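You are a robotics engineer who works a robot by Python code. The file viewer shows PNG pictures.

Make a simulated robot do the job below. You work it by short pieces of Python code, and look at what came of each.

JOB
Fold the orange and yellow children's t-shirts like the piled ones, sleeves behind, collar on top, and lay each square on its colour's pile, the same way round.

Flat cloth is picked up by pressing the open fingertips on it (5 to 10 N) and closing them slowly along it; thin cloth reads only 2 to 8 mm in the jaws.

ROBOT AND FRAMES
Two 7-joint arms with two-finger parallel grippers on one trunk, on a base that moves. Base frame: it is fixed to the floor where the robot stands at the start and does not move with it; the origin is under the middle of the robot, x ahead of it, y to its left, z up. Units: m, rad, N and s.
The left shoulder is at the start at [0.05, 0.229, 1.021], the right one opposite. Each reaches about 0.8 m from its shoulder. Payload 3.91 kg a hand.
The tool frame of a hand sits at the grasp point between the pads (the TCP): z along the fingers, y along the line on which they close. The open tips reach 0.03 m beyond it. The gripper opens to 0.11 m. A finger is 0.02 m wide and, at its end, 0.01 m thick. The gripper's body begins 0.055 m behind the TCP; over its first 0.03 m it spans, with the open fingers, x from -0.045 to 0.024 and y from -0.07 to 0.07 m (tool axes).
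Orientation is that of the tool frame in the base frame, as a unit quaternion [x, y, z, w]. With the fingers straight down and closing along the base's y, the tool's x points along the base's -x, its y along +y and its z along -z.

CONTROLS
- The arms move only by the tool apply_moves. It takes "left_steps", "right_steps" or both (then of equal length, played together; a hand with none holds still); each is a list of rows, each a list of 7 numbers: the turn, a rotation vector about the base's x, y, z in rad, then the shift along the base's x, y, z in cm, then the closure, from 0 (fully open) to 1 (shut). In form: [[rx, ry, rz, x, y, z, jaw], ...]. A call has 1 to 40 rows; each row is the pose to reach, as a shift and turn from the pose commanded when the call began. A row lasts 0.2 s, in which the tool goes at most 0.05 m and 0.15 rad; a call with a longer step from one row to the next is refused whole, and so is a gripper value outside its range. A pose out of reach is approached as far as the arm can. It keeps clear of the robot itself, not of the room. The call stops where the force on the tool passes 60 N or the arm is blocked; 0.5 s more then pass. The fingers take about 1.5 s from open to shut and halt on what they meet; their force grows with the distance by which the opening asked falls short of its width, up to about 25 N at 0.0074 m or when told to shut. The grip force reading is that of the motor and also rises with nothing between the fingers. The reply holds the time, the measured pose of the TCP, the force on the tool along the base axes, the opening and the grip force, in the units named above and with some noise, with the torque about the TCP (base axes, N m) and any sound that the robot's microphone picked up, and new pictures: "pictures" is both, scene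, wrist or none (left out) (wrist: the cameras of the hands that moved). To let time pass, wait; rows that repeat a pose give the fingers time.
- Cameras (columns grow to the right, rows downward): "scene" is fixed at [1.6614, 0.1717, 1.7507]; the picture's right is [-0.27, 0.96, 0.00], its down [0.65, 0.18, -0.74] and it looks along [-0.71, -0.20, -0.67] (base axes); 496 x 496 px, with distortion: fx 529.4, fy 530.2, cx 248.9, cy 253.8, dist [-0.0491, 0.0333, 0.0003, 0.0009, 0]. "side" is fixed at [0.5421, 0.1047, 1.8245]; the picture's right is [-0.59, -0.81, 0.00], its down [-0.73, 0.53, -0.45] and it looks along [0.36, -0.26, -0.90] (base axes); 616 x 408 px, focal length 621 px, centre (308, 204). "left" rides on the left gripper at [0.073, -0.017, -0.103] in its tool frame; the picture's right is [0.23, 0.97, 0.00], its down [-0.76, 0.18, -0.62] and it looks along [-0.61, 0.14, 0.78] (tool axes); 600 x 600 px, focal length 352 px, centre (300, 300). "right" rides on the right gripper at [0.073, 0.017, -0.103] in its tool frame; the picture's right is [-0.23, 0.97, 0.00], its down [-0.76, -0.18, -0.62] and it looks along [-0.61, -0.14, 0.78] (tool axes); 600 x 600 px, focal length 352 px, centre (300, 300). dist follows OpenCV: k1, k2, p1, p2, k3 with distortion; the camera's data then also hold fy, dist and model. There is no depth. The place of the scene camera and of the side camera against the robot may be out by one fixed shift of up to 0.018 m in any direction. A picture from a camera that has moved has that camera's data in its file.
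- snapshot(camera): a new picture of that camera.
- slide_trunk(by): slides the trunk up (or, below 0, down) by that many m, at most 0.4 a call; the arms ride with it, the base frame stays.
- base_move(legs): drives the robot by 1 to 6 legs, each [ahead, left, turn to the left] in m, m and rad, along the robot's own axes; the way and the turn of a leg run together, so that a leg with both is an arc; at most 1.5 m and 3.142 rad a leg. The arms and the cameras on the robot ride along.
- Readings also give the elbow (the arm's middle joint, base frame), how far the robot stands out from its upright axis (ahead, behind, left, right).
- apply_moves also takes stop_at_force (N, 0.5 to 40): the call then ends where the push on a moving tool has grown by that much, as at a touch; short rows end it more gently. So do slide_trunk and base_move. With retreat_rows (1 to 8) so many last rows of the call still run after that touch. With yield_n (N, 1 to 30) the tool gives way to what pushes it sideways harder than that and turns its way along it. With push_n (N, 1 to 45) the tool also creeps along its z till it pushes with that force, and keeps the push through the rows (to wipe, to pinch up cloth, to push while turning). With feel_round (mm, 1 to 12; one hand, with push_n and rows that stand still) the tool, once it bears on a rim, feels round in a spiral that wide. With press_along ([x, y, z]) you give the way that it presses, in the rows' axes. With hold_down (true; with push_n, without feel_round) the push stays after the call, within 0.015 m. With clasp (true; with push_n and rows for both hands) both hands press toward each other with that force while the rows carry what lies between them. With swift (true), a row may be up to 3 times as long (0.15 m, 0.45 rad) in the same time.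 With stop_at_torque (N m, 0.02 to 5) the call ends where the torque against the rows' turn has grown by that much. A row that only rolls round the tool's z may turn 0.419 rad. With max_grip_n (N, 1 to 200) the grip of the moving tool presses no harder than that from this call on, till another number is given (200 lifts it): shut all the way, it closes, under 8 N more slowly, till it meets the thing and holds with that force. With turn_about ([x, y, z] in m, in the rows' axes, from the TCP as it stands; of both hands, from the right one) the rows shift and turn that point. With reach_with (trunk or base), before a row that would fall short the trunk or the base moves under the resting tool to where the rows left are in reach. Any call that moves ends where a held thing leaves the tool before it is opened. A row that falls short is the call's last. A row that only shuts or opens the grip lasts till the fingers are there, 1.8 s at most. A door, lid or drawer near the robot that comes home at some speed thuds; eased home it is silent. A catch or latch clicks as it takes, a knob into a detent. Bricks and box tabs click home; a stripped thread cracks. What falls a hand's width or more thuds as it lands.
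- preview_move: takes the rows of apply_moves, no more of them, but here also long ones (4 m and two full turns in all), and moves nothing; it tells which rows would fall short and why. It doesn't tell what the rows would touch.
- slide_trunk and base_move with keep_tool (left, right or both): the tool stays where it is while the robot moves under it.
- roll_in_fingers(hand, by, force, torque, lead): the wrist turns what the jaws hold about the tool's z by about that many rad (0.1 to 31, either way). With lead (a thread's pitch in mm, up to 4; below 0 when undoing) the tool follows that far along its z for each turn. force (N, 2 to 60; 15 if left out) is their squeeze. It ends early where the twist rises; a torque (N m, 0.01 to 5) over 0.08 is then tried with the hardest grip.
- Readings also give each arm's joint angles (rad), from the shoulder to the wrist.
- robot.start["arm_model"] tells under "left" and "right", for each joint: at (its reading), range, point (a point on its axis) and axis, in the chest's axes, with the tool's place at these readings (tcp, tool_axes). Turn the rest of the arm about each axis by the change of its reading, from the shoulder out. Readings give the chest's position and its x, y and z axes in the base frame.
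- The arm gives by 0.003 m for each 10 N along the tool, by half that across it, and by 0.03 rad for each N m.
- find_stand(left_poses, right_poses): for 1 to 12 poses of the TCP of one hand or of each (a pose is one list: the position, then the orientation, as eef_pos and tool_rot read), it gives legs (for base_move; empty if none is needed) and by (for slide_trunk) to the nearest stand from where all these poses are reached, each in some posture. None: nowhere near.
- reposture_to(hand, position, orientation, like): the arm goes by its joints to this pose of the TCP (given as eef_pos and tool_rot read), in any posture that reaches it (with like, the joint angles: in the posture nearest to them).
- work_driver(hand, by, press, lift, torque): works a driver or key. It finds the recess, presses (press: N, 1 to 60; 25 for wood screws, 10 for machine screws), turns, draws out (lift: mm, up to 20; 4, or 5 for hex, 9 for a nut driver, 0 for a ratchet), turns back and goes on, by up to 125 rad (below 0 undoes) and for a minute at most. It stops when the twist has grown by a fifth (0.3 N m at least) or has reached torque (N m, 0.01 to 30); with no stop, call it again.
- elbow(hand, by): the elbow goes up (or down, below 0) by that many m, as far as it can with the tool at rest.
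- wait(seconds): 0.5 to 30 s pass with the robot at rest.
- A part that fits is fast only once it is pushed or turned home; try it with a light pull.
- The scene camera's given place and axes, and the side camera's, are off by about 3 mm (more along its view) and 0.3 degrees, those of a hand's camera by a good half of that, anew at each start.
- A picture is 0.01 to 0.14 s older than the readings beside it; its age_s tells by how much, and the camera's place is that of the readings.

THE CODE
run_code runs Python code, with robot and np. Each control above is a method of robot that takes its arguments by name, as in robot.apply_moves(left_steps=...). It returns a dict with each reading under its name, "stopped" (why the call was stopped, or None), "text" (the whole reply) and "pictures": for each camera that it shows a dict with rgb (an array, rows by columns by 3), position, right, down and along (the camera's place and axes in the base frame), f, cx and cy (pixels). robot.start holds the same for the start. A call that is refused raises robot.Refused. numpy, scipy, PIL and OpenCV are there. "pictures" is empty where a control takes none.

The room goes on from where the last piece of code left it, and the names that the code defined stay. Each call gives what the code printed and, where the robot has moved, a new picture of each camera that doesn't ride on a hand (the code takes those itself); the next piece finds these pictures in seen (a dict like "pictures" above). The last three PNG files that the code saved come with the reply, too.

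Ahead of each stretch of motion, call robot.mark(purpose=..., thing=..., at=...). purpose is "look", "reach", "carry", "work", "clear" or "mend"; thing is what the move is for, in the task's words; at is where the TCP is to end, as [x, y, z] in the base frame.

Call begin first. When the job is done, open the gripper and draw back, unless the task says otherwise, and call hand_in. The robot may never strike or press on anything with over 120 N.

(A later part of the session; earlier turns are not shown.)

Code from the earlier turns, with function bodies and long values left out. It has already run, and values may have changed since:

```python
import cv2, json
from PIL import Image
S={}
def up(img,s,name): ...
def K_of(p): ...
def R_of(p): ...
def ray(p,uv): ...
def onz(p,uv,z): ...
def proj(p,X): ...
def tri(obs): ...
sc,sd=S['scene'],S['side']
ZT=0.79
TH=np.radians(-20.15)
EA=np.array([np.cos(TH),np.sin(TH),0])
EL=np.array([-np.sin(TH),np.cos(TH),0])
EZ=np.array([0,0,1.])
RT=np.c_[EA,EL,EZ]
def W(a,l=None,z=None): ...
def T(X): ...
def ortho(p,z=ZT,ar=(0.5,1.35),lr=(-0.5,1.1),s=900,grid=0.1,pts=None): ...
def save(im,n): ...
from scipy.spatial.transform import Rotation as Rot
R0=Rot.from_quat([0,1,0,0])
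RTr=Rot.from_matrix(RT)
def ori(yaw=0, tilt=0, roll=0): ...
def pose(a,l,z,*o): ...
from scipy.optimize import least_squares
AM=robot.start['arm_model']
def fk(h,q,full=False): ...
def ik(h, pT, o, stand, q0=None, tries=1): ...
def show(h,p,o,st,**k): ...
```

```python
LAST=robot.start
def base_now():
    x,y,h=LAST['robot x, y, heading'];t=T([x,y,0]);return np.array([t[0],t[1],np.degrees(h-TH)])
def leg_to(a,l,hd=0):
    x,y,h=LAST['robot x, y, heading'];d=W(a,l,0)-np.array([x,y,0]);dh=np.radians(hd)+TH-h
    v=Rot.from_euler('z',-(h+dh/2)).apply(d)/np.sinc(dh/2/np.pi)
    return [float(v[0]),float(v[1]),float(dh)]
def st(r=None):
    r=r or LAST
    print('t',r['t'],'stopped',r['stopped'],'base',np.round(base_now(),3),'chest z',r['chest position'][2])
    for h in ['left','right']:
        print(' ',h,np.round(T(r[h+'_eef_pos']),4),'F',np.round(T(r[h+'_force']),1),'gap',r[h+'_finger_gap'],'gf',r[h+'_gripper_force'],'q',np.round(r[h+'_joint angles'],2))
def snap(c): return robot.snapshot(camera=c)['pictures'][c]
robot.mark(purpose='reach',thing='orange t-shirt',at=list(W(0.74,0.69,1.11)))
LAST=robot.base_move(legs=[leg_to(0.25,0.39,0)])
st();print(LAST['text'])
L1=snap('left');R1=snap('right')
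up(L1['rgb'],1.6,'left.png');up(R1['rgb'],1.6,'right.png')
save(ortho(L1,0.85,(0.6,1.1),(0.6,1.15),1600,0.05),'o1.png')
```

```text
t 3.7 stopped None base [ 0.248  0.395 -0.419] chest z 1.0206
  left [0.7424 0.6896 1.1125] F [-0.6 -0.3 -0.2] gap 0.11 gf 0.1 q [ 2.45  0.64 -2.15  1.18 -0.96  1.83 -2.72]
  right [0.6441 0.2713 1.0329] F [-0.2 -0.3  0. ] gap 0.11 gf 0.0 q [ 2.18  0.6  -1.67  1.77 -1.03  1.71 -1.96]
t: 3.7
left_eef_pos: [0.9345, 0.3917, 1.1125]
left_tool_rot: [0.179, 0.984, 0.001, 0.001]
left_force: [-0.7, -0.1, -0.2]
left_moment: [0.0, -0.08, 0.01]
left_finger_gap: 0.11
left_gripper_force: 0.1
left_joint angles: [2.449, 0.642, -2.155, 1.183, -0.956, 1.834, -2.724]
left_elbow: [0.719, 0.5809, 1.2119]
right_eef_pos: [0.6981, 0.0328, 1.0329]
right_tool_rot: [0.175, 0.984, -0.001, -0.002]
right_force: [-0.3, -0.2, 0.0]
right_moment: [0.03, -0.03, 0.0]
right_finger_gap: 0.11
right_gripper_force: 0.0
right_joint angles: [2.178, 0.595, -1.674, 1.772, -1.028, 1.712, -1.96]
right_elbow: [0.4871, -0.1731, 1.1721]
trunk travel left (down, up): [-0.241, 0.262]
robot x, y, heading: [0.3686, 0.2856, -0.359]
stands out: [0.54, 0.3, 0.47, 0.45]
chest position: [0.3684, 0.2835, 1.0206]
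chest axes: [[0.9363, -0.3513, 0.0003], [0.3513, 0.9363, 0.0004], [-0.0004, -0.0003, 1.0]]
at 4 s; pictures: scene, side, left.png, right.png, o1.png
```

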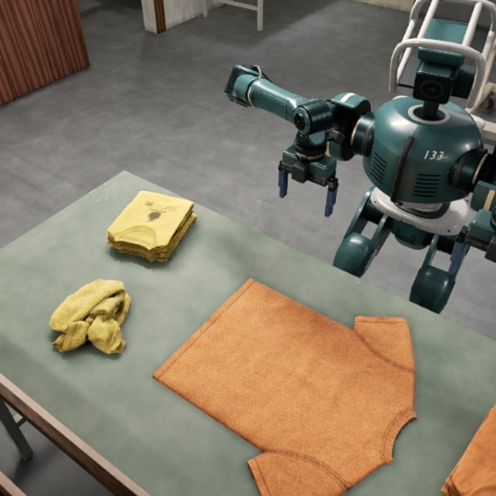

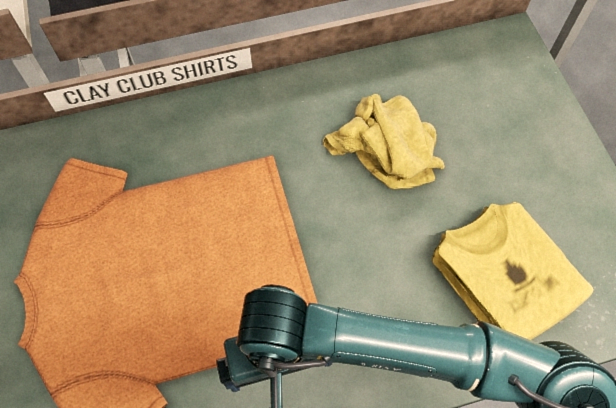

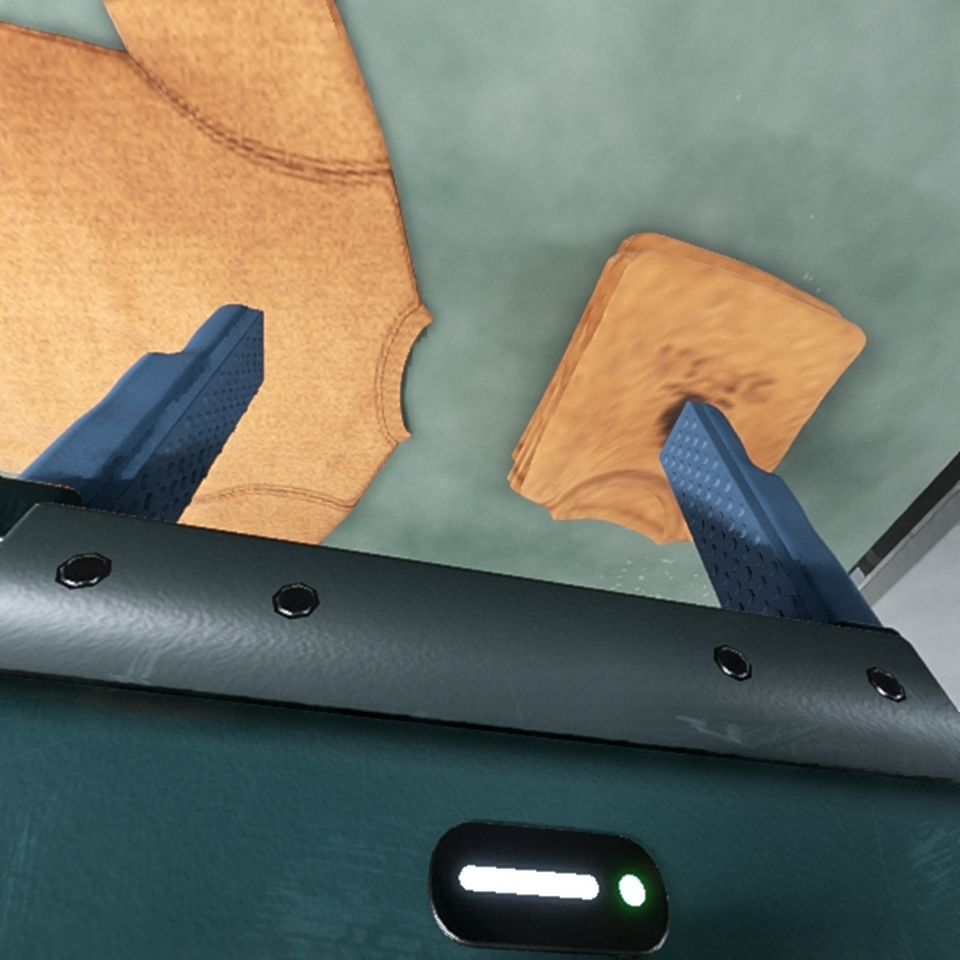

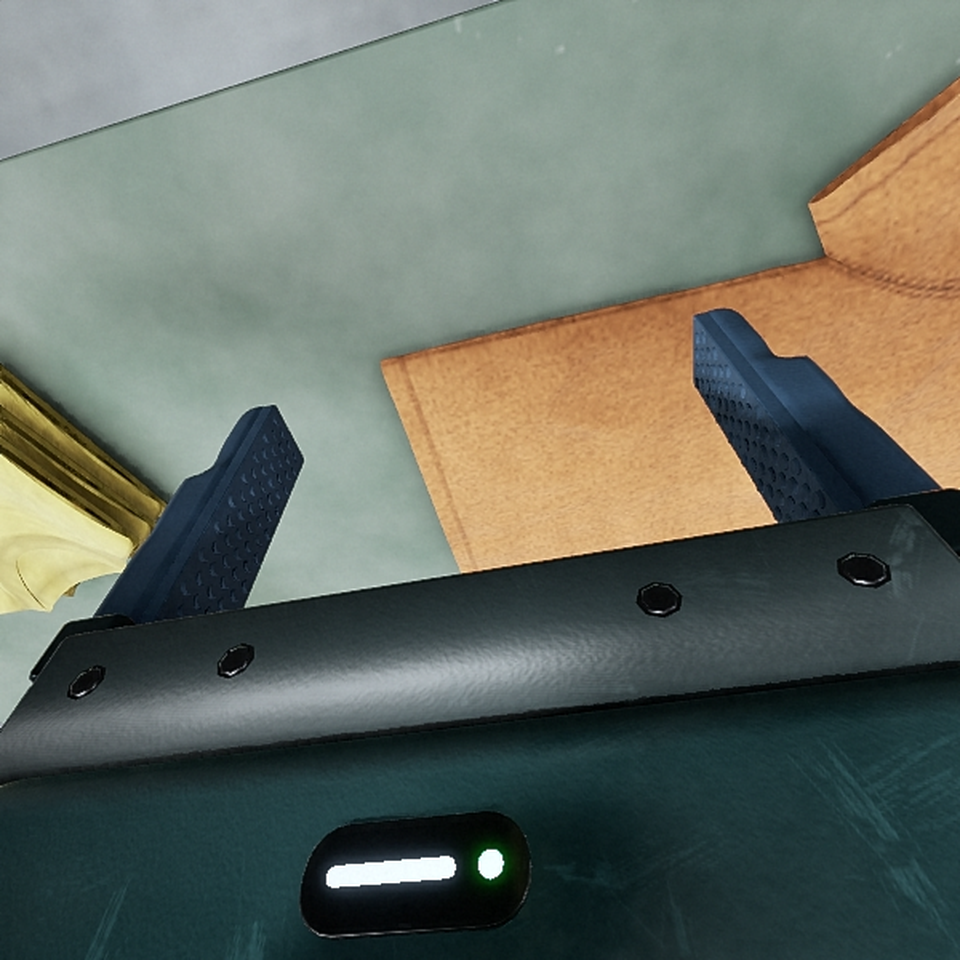

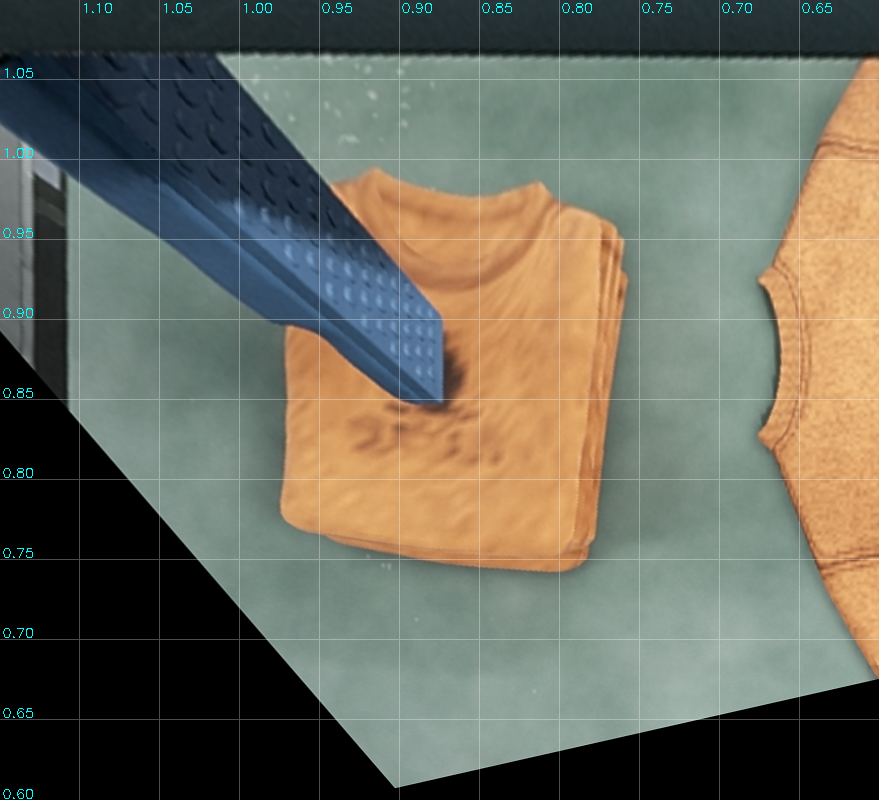

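```python
k=1.6
def Tt(obs):
    X,e=tri(obs);return np.round(T(X),4),e
# features seen by hand cams
print('armpit',Tt([(L1,(128/k,52/k)),(R1,(827/k,257/k))]))
print('collar near',T(onz(L1,(429/k,320/k),0.795)),T(onz(sc,(416,417.5),0.795)),T(onz(sd,(19.5,346),0.795)))
print('collar far',T(onz(L1,(410/k,437/k),0.795)),T(onz(sc,(392,461.5),0.795)),T(onz(sd,(14,280),0.795)))
print('hem near',T(onz(R1,(381/k,361/k),0.795)),T(onz(sc,(250.5,278.5),0.795)),T(onz(sd,(326,335.5),0.795)))
print('sleeve low',T(onz(R1,(808/k,204/k),0.795)),T(onz(sc,(355.3,317),0.795)),T(onz(S['left'],(295/k,489/k),0.795)))
print(Tt([(R1,(808/k,204/k)),(S['left'],(295/k,489/k))]))
print('table edge',T(onz(R1,[(0,160/k),(500/k,0)],0.79)),T(onz(S['right'],[(0,227),(599,287)],0.79)),T(onz(S['left'],[(0,128),(440,356)],0.79)))
up(sc['rgb'][390:496,420:496],9,'a.png')
up(L1['rgb'][130:360,300:560],4,'b.png')
save(np.hstack([ortho(L1,0.795,(0.55,1.2),(0.1,0.75),1100,0.05),ortho(R1,0.795,(0.55,1.2),(0.1,0.75),1100,0.05)]),'o1.png')
```

```text
armpit (array([0.7256, 0.4687, 0.7846]), [array([ 0.8, -3.3]), array([-0.9,  3.3])])
collar near [0.85210334 0.67425331 0.795     ] [0.84826557 0.67876175 0.795     ] [0.84197018 0.67908977 0.795     ]
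collar far [0.96467345 0.67571336 0.795     ] [0.96203257 0.67851234 0.795     ] [0.96223549 0.67988083 0.795     ]
hem near [0.72192159 0.18512706 0.795     ] [0.72108578 0.17779338 0.795     ] [0.72022773 0.18373206 0.795     ]
sleeve low [0.68510412 0.44937572 0.795     ] [0.68080122 0.45525547 0.795     ] [0.68556323 0.45250315 0.795     ]
(array([0.6867, 0.4518, 0.7925]), [array([1.3, 0.6]), array([-0.4, -0.7])])
table edge [[0.56357987 0.02154853 0.79      ]
 [0.56083708 0.30019167 0.79      ]] [[ 0.55507931 -0.2851754   0.79      ]
 [ 0.54471056  0.40935251  0.79      ]] [[0.5594016  0.18525171 0.79      ]
 [0.55199282 0.87639748 0.79      ]]
at 4 s; pictures: a.png, b.png, o1.png
```

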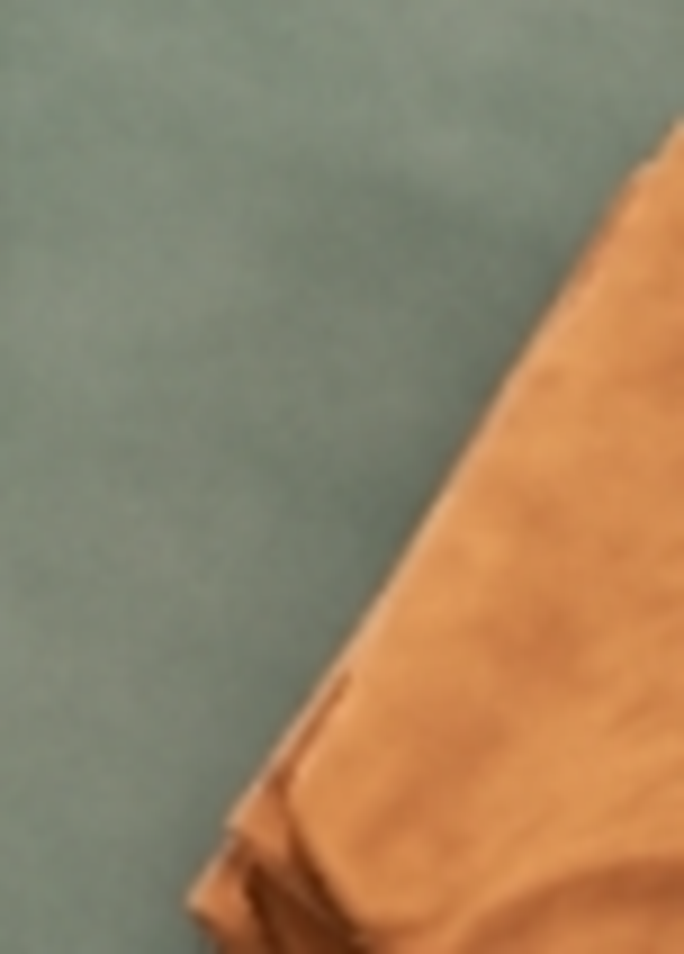

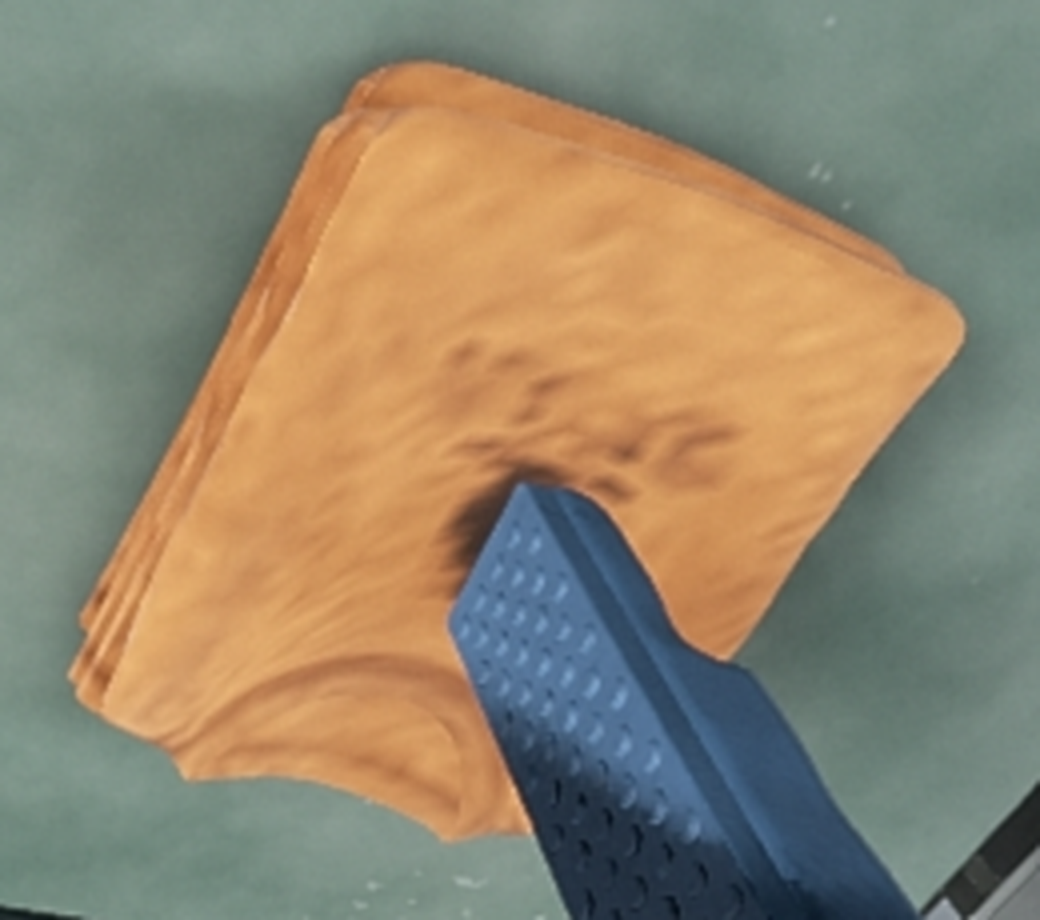

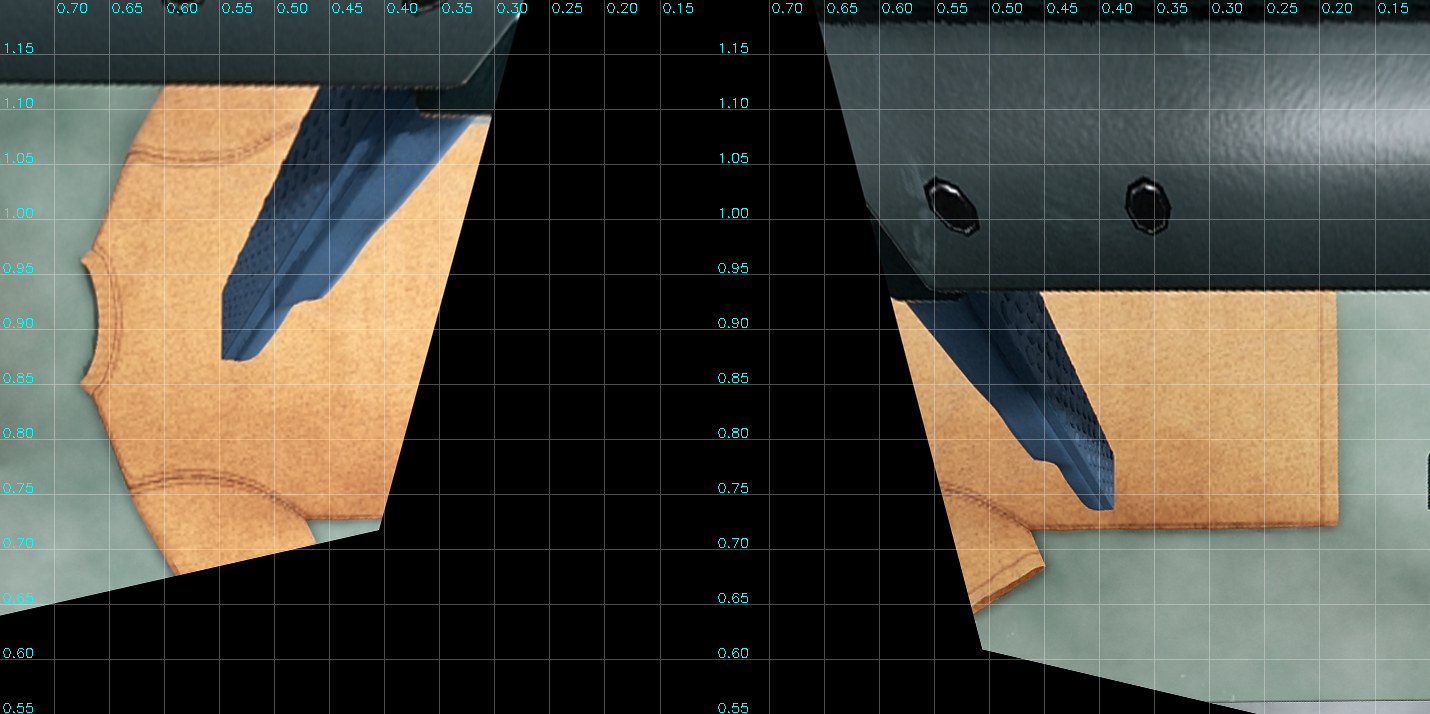

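```python
print(Tt([(L1,(326.3,308)),(sc,(452.6,478.9))]))
for z in [0.82,0.83,0.84]:
    P=T(onz(L1,[(300+x/4,130+y/4) for x,y in [(105,712),(185,777),(447,840),(965,325),(385,115),(745,645)]],z));print(z,np.round(P[:,:2],3).tolist(),np.linalg.norm(P[1]-P[2]))
print(np.round(T(onz(sc,[(406/1,319),(355.3,317),(415.5,372),(354,330.5)],0.795)),3))
print(np.round(T(onz(sd,[(70,157),(127.5,173),(35,226),(123.5,191),(273.5,155.5)],0.795)),3))
print(np.round(T(onz(S['left'],[(418/k,489/k)],0.795)),3))
stn=(0.40,0.39,0,1.08)
show('left',(0.645,0.528,0.82),(35,0),stn);show('left',(0.645,0.528,0.82),(35,-15),stn)
show('left',(0.80,0.528,0.98),(10,0),stn);show('left',(0.97,0.528,0.84),(0,-12),stn);show('left',(0.97,0.528,0.84),(-35,-12),stn)
show('right',(0.734,0.215,0.82),(0,0),stn);show('right',(0.89,0.215,0.835),(0,-35),stn)
show('left',(1.15,0.54,0.815),(-35,45),stn);show('left',(1.15,0.54,0.815),(-20,40),stn);show('right',(1.065,0.215,0.818),(0,25),stn)
```

```text
(array([0.9619, 0.7788, 0.8501]), [array([1.9, 0.3]), array([-1.5, -0.5])])
0.82 [[0.986, 0.785], [1.011, 0.823], [1.021, 0.935], [0.783, 0.996], [0.764, 0.803], [0.907, 0.997]] 0.1120860345813506
0.83 [[0.978, 0.782], [1.002, 0.819], [1.012, 0.928], [0.781, 0.988], [0.762, 0.799], [0.901, 0.989]] 0.109253433252532
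0.84 [[0.97, 0.779], [0.993, 0.815], [1.003, 0.921], [0.778, 0.98], [0.76, 0.796], [0.895, 0.981]] 0.10642083192371356
[[0.616 0.556 0.795]
 [0.681 0.455 0.795]
 [0.745 0.634 0.795]
 [0.719 0.472 0.795]]
[[1.187 0.559 0.795]
 [1.122 0.458 0.795]
 [1.057 0.636 0.795]
 [1.085 0.471 0.795]
 [1.084 0.181 0.795]]
[0.62  0.552 0.795]
left (0.645, 0.528, 0.82) (35, 0) (0.4, 0.39, 0, 1.08) err 0.005 0.02 [ 2.02  0.52 -2.34  2.48 -1.72  0.95 -0.68] elbow [0.7  0.76 1.19]
left (0.645, 0.528, 0.82) (35, -15) (0.4, 0.39, 0, 1.08) err 0.000 0.00 [ 1.91  0.76 -2.26  2.41 -1.49  0.95 -1.05] elbow [0.68 0.82 1.15]
left (0.8, 0.528, 0.98) (10, 0) (0.4, 0.39, 0, 1.08) err 0.000 0.00 [ 2.34  0.57 -2.2   1.96 -1.02  1.23 -1.88] elbow [0.65 0.77 1.26]
left (0.97, 0.528, 0.84) (0, -12) (0.4, 0.39, 0, 1.08) err 0.000 0.00 [ 1.72  0.19 -2.18  0.88 -0.95  1.42 -2.62] elbow [0.76 0.66 1.11]
left (0.97, 0.528, 0.84) (-35, -12) (0.4, 0.39, 0, 1.08) err 0.008 0.06 [ 1.51  0.29 -1.65  1.02 -1.57  1.64 -2.97] elbow [0.75 0.69 1.06]
right (0.734, 0.215, 0.82) (0, 0) (0.4, 0.39, 0, 1.08) err 0.000 0.00 [ 1.72  0.86 -2.01  2.26 -1.7   1.26 -1.75] elbow [ 0.66 -0.06  1.1 ]
right (0.89, 0.215, 0.835) (0, -35) (0.4, 0.39, 0, 1.08) err 0.000 0.00 [ 1.55  0.36 -1.87  0.97 -1.08  1.82 -2.56] elbow [0.75 0.07 1.07]
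left (1.15, 0.54, 0.815) (-35, 45) (0.4, 0.39, 0, 1.08) err 0.019 0.17 [ 1.49  0.35 -1.97  0.89 -1.57  0.36 -2.97] elbow [0.75 0.71 1.05]
left (1.15, 0.54, 0.815) (-20, 40) (0.4, 0.39, 0, 1.08) err 0.005 0.04 [ 1.44  0.25 -1.8   0.66 -1.57  0.6  -2.97] elbow [0.75 0.68 1.03]
right (1.065, 0.215, 0.818) (0, 25) (0.4, 0.39, 0, 1.08) err 0.000 0.00 [ 1.62  0.38 -2.    1.07 -1.65  0.9  -2.34] elbow [0.74 0.06 1.09]
at 4 s; pictures: none, as the robot has not moved
```

```python
from scipy.interpolate import PchipInterpolator, CubicSpline
from scipy.spatial.transform import Slerp
JAW={'left':0.0,'right':0.0}
def cur(h):
    o=Rot.from_quat(LAST[h+'_tool_rot']);p=np.array(LAST[h+'_eef_pos'])
    return T(p+o.apply([0,0,0.03])),o
def jw(gap): return float(np.clip(1-gap/0.11,0,1))
def plan(left=None,right=None,v=0.042,w=0.125,nmin=2,ease=True,lin=False):
    # waypoints: (tip in table frame, Rotation, closure); same count for both hands
    H={h:x for h,x in (('left',left),('right',right)) if x is not None}
    n=len(next(iter(H.values())));D={}
    for h,x in H.items():
        p0,o0=cur(h);P=[p0];O=[o0];J=[JAW[h]]
        for p,o,j in x:
            P.append(P[-1] if p is None else np.array(p,float));O.append(O[-1] if o is None else o);J.append(J[-1] if j is None else j)
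        D[h]=(np.array(P),Rot.concatenate(O),np.array(J))
    c=np.full(n,0.05)
    for P,O,J in D.values():
        c=np.maximum(c,np.linalg.norm(np.diff(P,axis=0),axis=1)/v)
        c=np.maximum(c,(O[1:]*O[:-1].inv()).magnitude()/w)
        c=np.maximum(c,np.abs(np.diff(J))/0.14)
    s=np.r_[0,np.cumsum(c)]
    ss=np.linspace(0,s[-1],400);dense={}
    for h,(P,O,J) in D.items():
        Pd=np.c_[[np.interp(ss,s,P[:,i]) for i in range(3)]].T if lin else PchipInterpolator(s,P)(ss)
        Od=Slerp(s,O)(np.clip(ss,0,s[-1]));Jd=np.interp(ss,s,J)
        dense[h]=(Pd,Od,Jd,W(Pd)-Od.apply([0,0,0.03]))
    cc=np.full(399,1e-5)
    for Pd,Od,Jd,C in dense.values():
        cc=np.maximum(cc,np.linalg.norm(np.diff(C,axis=0),axis=1)/v)
        cc=np.maximum(cc,np.linalg.norm(np.diff(Pd,axis=0),axis=1)/v)
        cc=np.maximum(cc,(Od[1:]*Od[:-1].inv()).magnitude()/w)
        cc=np.maximum(cc,np.abs(np.diff(Jd))/0.14)
    u=np.r_[0,np.cumsum(cc)]
    N=max(nmin,int(np.ceil(u[-1]+(1.5 if ease else 0))))
    wt=np.ones(N)
    if ease and N>=4: wt[0]=0.5;wt[-1]=0.3;wt[-2]=0.7
    fr=np.cumsum(wt)/wt.sum()*u[-1];si=np.interp(fr,u,ss)
    out={}
    for h,(Pd,Od,Jd,C) in dense.items():
        p0=np.array(LAST[h+'_eef_pos']);o0=Rot.from_quat(LAST[h+'_tool_rot'])
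        Ci=np.c_[[np.interp(si,ss,C[:,i]) for i in range(3)]].T
        Oi=Slerp(ss,Od)(np.clip(si,0,ss[-1]));Ji=np.interp(si,ss,Jd)
        out[h+'_steps']=np.c_[(Oi*o0.inv()).as_rotvec(),(Ci-p0)*100,np.clip(Ji,0,1)].tolist()
    return out
def run(rows,hold=0,quiet=False,**kw):
    global LAST
    rows={k_:v_+[v_[-1]]*hold for k_,v_ in rows.items()}
    LAST=robot.apply_moves(**rows,**kw)
    for k_,v_ in rows.items(): JAW[k_[:-6]]=v_[-1][6]
    if not quiet: rep()
    return LAST
def rep():
    r=LAST
    print('t',r['t'],'stopped:',r['stopped'],'base',np.round(base_now(),3),'cz',r['chest position'][2])
    for h in ['left','right']:
        print(' ',h,'tip',np.round(cur(h)[0],4),'F',np.round(T(r[h+'_force']),1),'gap',r[h+'_finger_gap'],'gf',r[h+'_gripper_force'],'q',np.round(r[h+'_joint angles'],2))
    known=('t:','left_eef','left_tool','left_force','left_moment','left_finger','left_gripper','left_joint','left_elbow','right_eef','right_tool','right_force','right_moment','right_finger','right_gripper','right_joint','right_elbow','trunk travel','robot x','stands out','chest ')
    for ln in r['text'].split('\n'):
        if not ln.startswith(known): print('  >',ln)
def pv(rows):
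    r=robot.preview_move(**rows);print('rows',len(next(iter(rows.values()))),'preview:',r['text']);return r
def tcpw(p,o): return [float(x) for x in W(p)-o.apply([0,0,0.03])]
def mark(purpose,thing,p,o=None): robot.mark(purpose=purpose,thing=thing,at=tcpw(p,o if o is not None else ori()))
OR='orange t-shirt'
mark('reach',OR,(0.648,0.53,0.81))
LAST=robot.base_move(legs=[leg_to(0.398,0.39,0)]);rep()
LAST=robot.slide_trunk(by=0.06);rep()
oL=ori(25,-10);oR=ori(0,10)
rows=plan(left=[((0.70,0.56,0.92),ori(18,-8),jw(0.05)),((0.648,0.531,0.83),oL,jw(0.04))],
          right=[((0.745,0.225,0.90),ori(0,7),jw(0.05)),((0.735,0.213,0.83),oR,jw(0.04))])
pv(rows)
```

```text
t 5.3 stopped: None base [0.396 0.389 0.383] cz 1.0208
  left tip [0.889  0.6902 1.082 ] F [-0.7 -0.4  0. ] gap 0.11 gf 0.2 q [ 2.45  0.64 -2.15  1.18 -0.96  1.83 -2.72]
  right tip [0.794  0.2707 1.0025] F [-0.1 -0.  -0.2] gap 0.11 gf 0.0 q [ 2.18  0.6  -1.67  1.77 -1.03  1.71 -1.96]
t 6.6 stopped: None base [ 0.398  0.392 -0.075] cz 1.08
  left tip [0.8893 0.6906 1.1413] F [-0.7 -0.2 -0.4] gap 0.11 gf 0.0 q [ 2.45  0.64 -2.16  1.18 -0.96  1.84 -2.72]
  right tip [0.7945 0.2703 1.062 ] F [-0.2 -0.2 -0.1] gap 0.11 gf 0.0 q [ 2.18  0.6  -1.68  1.77 -1.03  1.71 -1.96]
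rows 12 preview: every row is in reach
at 7 s; pictures: scene, side
```

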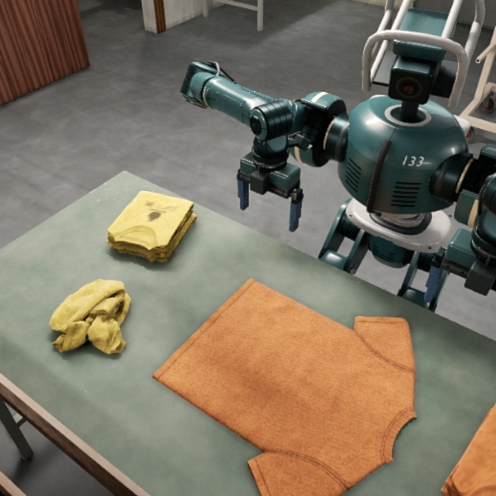

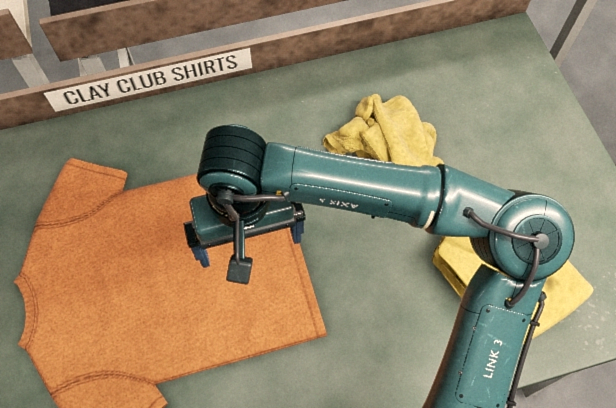

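```python
L2=snap('left');R2=snap('right')
run(rows)
L3=snap('left');R3=snap('right')
def two(a,b,n='w.png',s=1.25): up(np.hstack([a['rgb'],b['rgb']]),s,n)
two(L3,R3);two(L2,R2,'w0.png')
def zoom(h,p,z=0.795,r=0.08,c=None):
    c=cur(h)[0] if c is None else c
    return ortho(p,z,(c[0]-r,c[0]+r),(c[1]-r,c[1]+r),350/r,0.02,pts=[c])[:698,:698]
save(np.hstack([zoom('left',L3),zoom('right',R3)]),'z.png')
```

```text
t 9.4 stopped: None base [ 0.398  0.392 -0.075] cz 1.0811
  left tip [0.6476 0.53   0.8305] F [ 0.4  0.1 -0.4] gap 0.0412 gf 0.0 q [ 2.05  0.74 -2.22  2.44 -1.39  1.04 -1.21]
  right tip [0.7342 0.2136 0.8305] F [-0.3 -0.1 -0.2] gap 0.0397 gf 0.1 q [ 1.85  0.9  -2.02  2.41 -1.81  1.28 -1.61]
  > left joints allow a turn about the tool's z of: [1.745, -4.363]
  > right joints allow a turn about the tool's z of: [4.712, -1.396]
at 9 s; pictures: scene, side, w.png, w0.png, z.png
```

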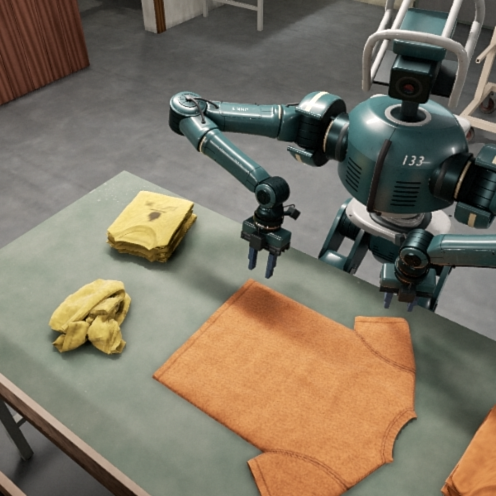

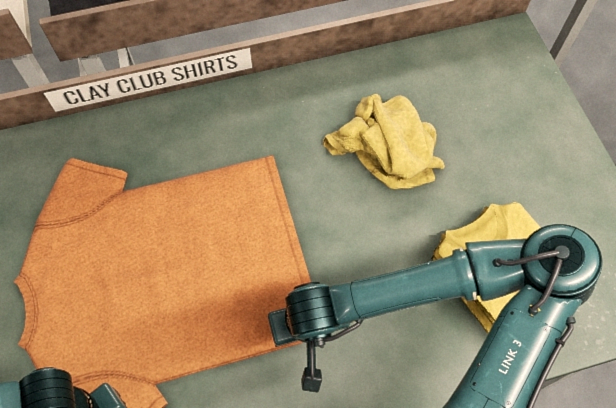

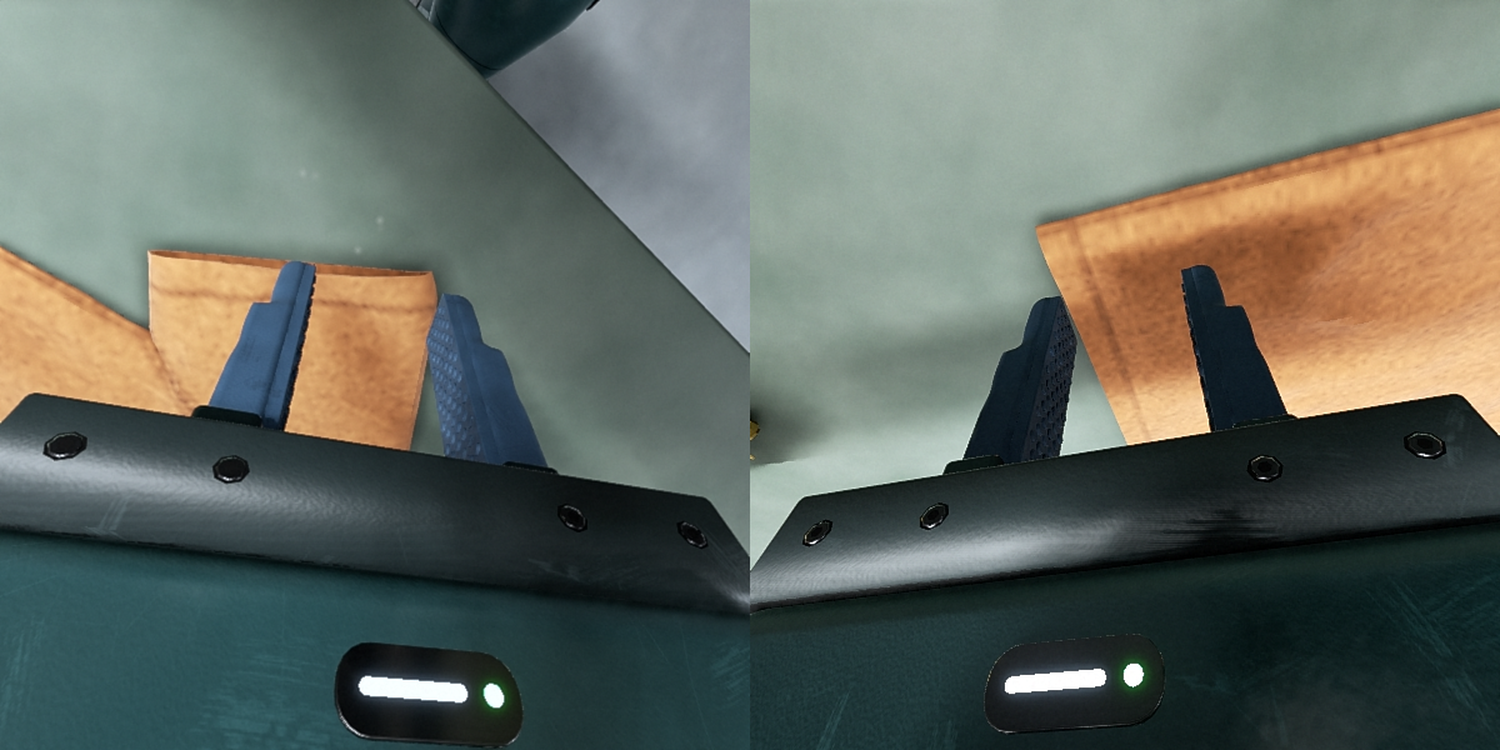

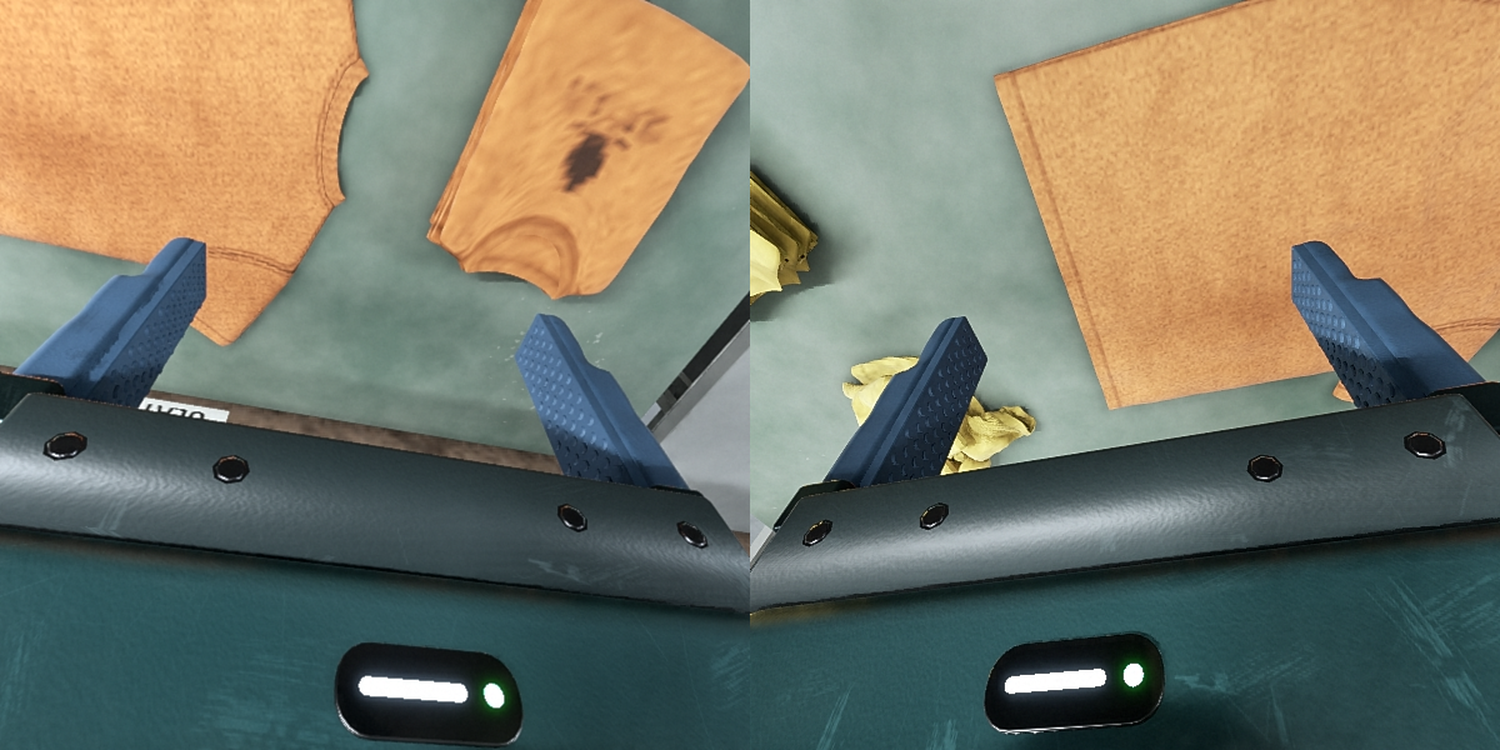

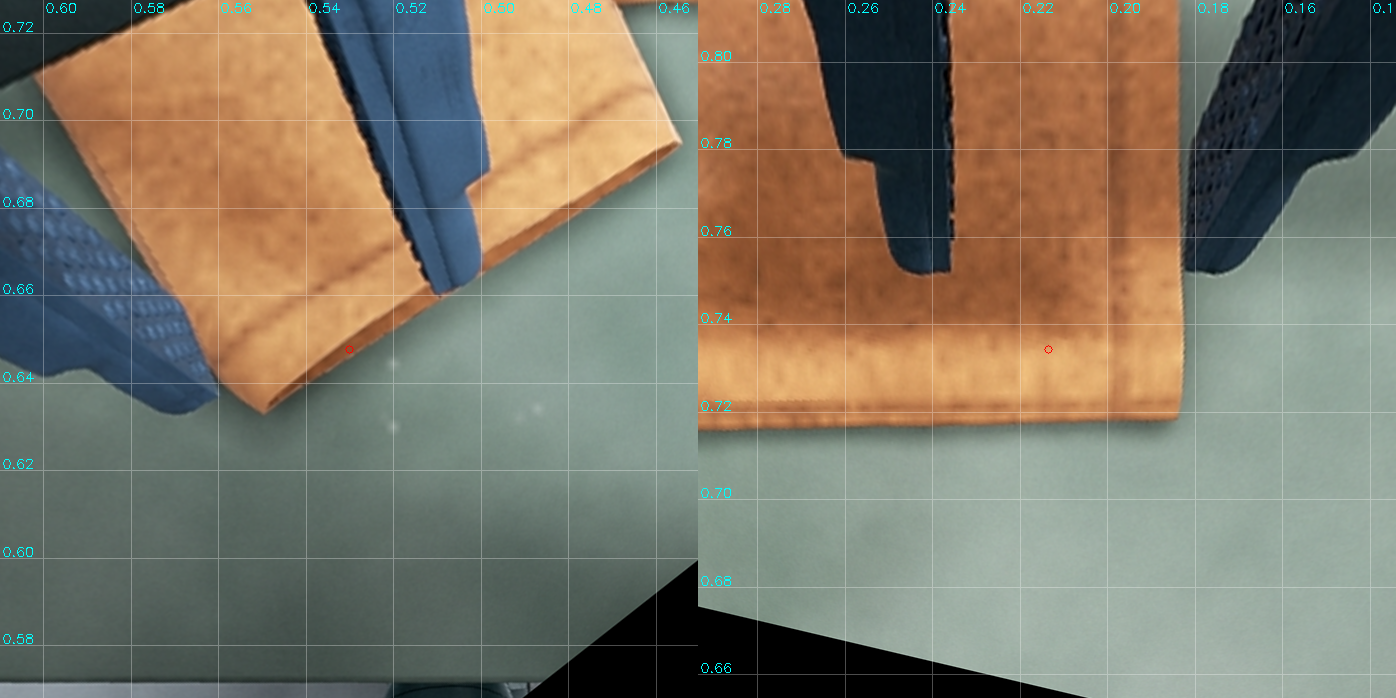

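```python
def tips(h,r=None):
    r=r or LAST
    o=Rot.from_quat(r[h+'_tool_rot']);p=np.array(r[h+'_eef_pos']);g=r[h+'_finger_gap']/2
    return p+o.apply([[sx*0.01,sy*g,0.03] for sx in (-1,1) for sy in (-1,1)])
def drawpts(p,X,s=1,crop=None):
    im=cv2.resize(p['rgb'],None,fx=s,fy=s,interpolation=cv2.INTER_CUBIC)
    for u in proj(p,X): cv2.circle(im,(int(u[0]*s),int(u[1]*s)),2,(255,0,0),-1)
    if crop: im=im[int(crop[1]*s):int(crop[3]*s),int(crop[0]*s):int(crop[2]*s)]
    return im
s2=snap('scene')
save(drawpts(s2,np.r_[tips('left'),tips('right')],6,(225,220,450,350)),'a.png')
L3b=snap('left')
save(np.hstack([drawpts(L3b,tips('left'),2.4,(150,150,450,400)),drawpts(R3,tips('right'),2.4,(150,150,450,400))]),'b.png')
print({a:b for a,b in L3.items() if a!='rgb'});print({a:b for a,b in L3b.items() if a!='rgb'})
save(np.hstack([ortho(L2,0.795,(0.7,1.3),(0.4,1.05),1100,0.05),ortho(R2,0.795,(0.7,1.3),(0.0,0.65),1100,0.05)]),'o1.png')
```

```text
{'position': array([0.7444, 0.2536, 0.9747]), 'right': array([-0.3016,  0.9527,  0.0386]), 'down': array([0.8402, 0.2464, 0.483 ]), 'along': array([ 0.4506,  0.1781, -0.8748]), 'f': 352.3, 'cx': 300.0, 'cy': 300.0, 'age_s': 0.04}
{'position': array([0.7444, 0.2536, 0.9747]), 'right': array([-0.3016,  0.9527,  0.0386]), 'down': array([0.8402, 0.2464, 0.483 ]), 'along': array([ 0.4506,  0.1781, -0.8748]), 'f': 352.3, 'cx': 300.0, 'cy': 300.0, 'age_s': 0.04}
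at 9 s; pictures: a.png, b.png, o1.png
```

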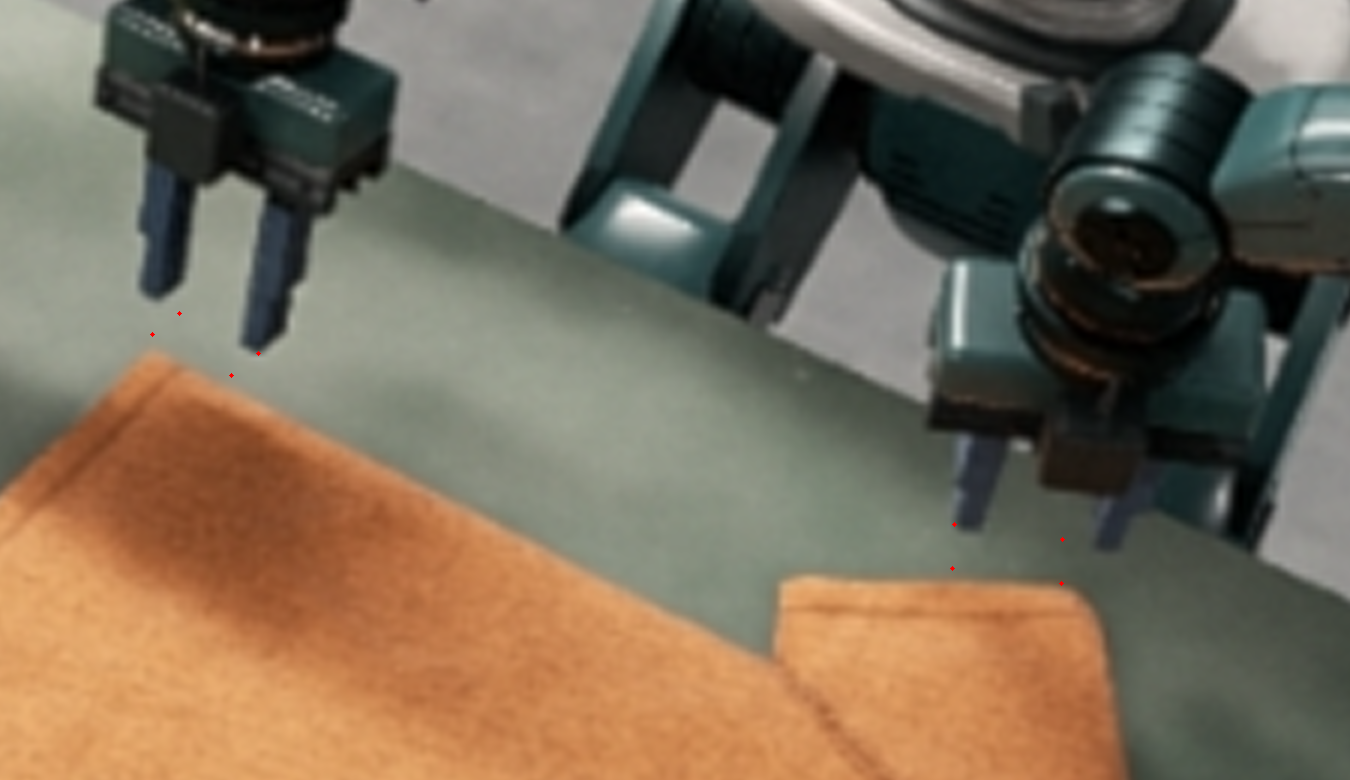

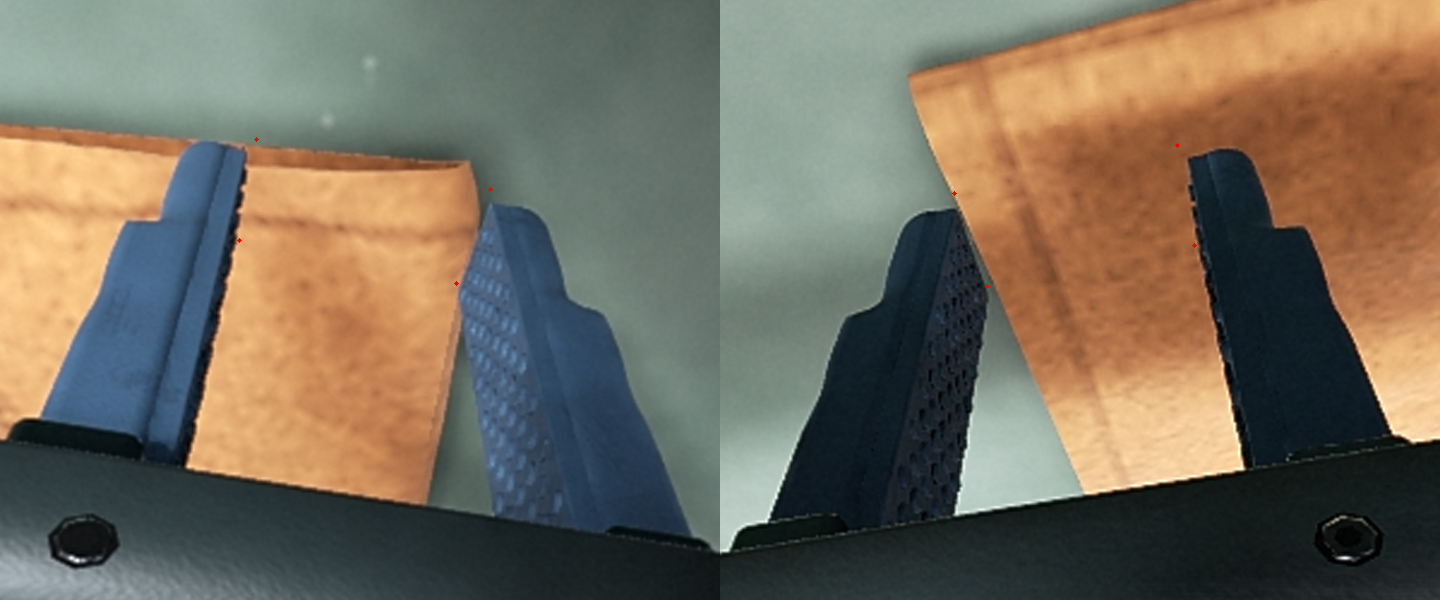

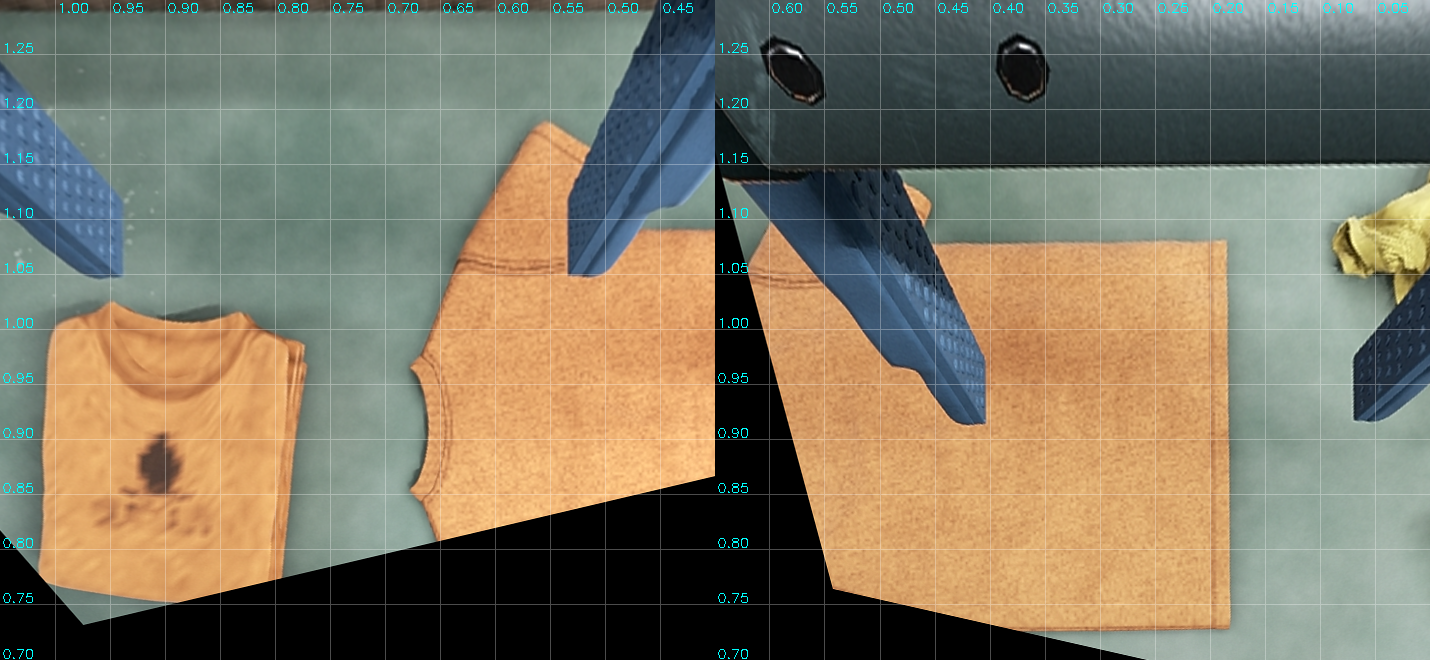

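```python
mark('reach',OR,(0.663,0.532,0.785),oL)
oL=ori(30,-8)
run(plan(left=[((0.663,0.532,0.803),oL,None)],right=[((0.736,0.211,0.803),oR,None)],v=0.02,nmin=2),quiet=True)
def still(hs,n,jaws=None):
    return {h+'_steps':[[0,0,0,0,0,0,JAW[h] if jaws is None else jaws[i]] for i in range(n)] for h in hs}
run(still(['left','right'],8),push_n=7,press_along=[0,0,-1])
L3=snap('left');R3=snap('right');two(L3,R3)
```

```text
t 12.9 stopped: None base [ 0.398  0.392 -0.075] cz 1.0804
  left tip [0.6634 0.5322 0.7855] F [-0.1  0.1  0.6] gap 0.0382 gf 0.1 q [ 1.89  0.73 -2.24  2.38 -1.59  1.02 -1.08]
  right tip [0.7367 0.2109 0.7834] F [-0.2 -0.2  0.1] gap 0.0397 gf 0.0 q [ 1.73  0.88 -2.08  2.37 -1.97  1.22 -1.58]
  > left_mean force: [-0.17, 0.07, -0.05]
  > right_mean force: [-0.11, -0.06, -0.16]
  > left joints allow a turn about the tool's z of: [1.92, -4.014]
  > right joints allow a turn about the tool's z of: [4.712, -1.571]
at 13 s; pictures: scene, side, w.png
```

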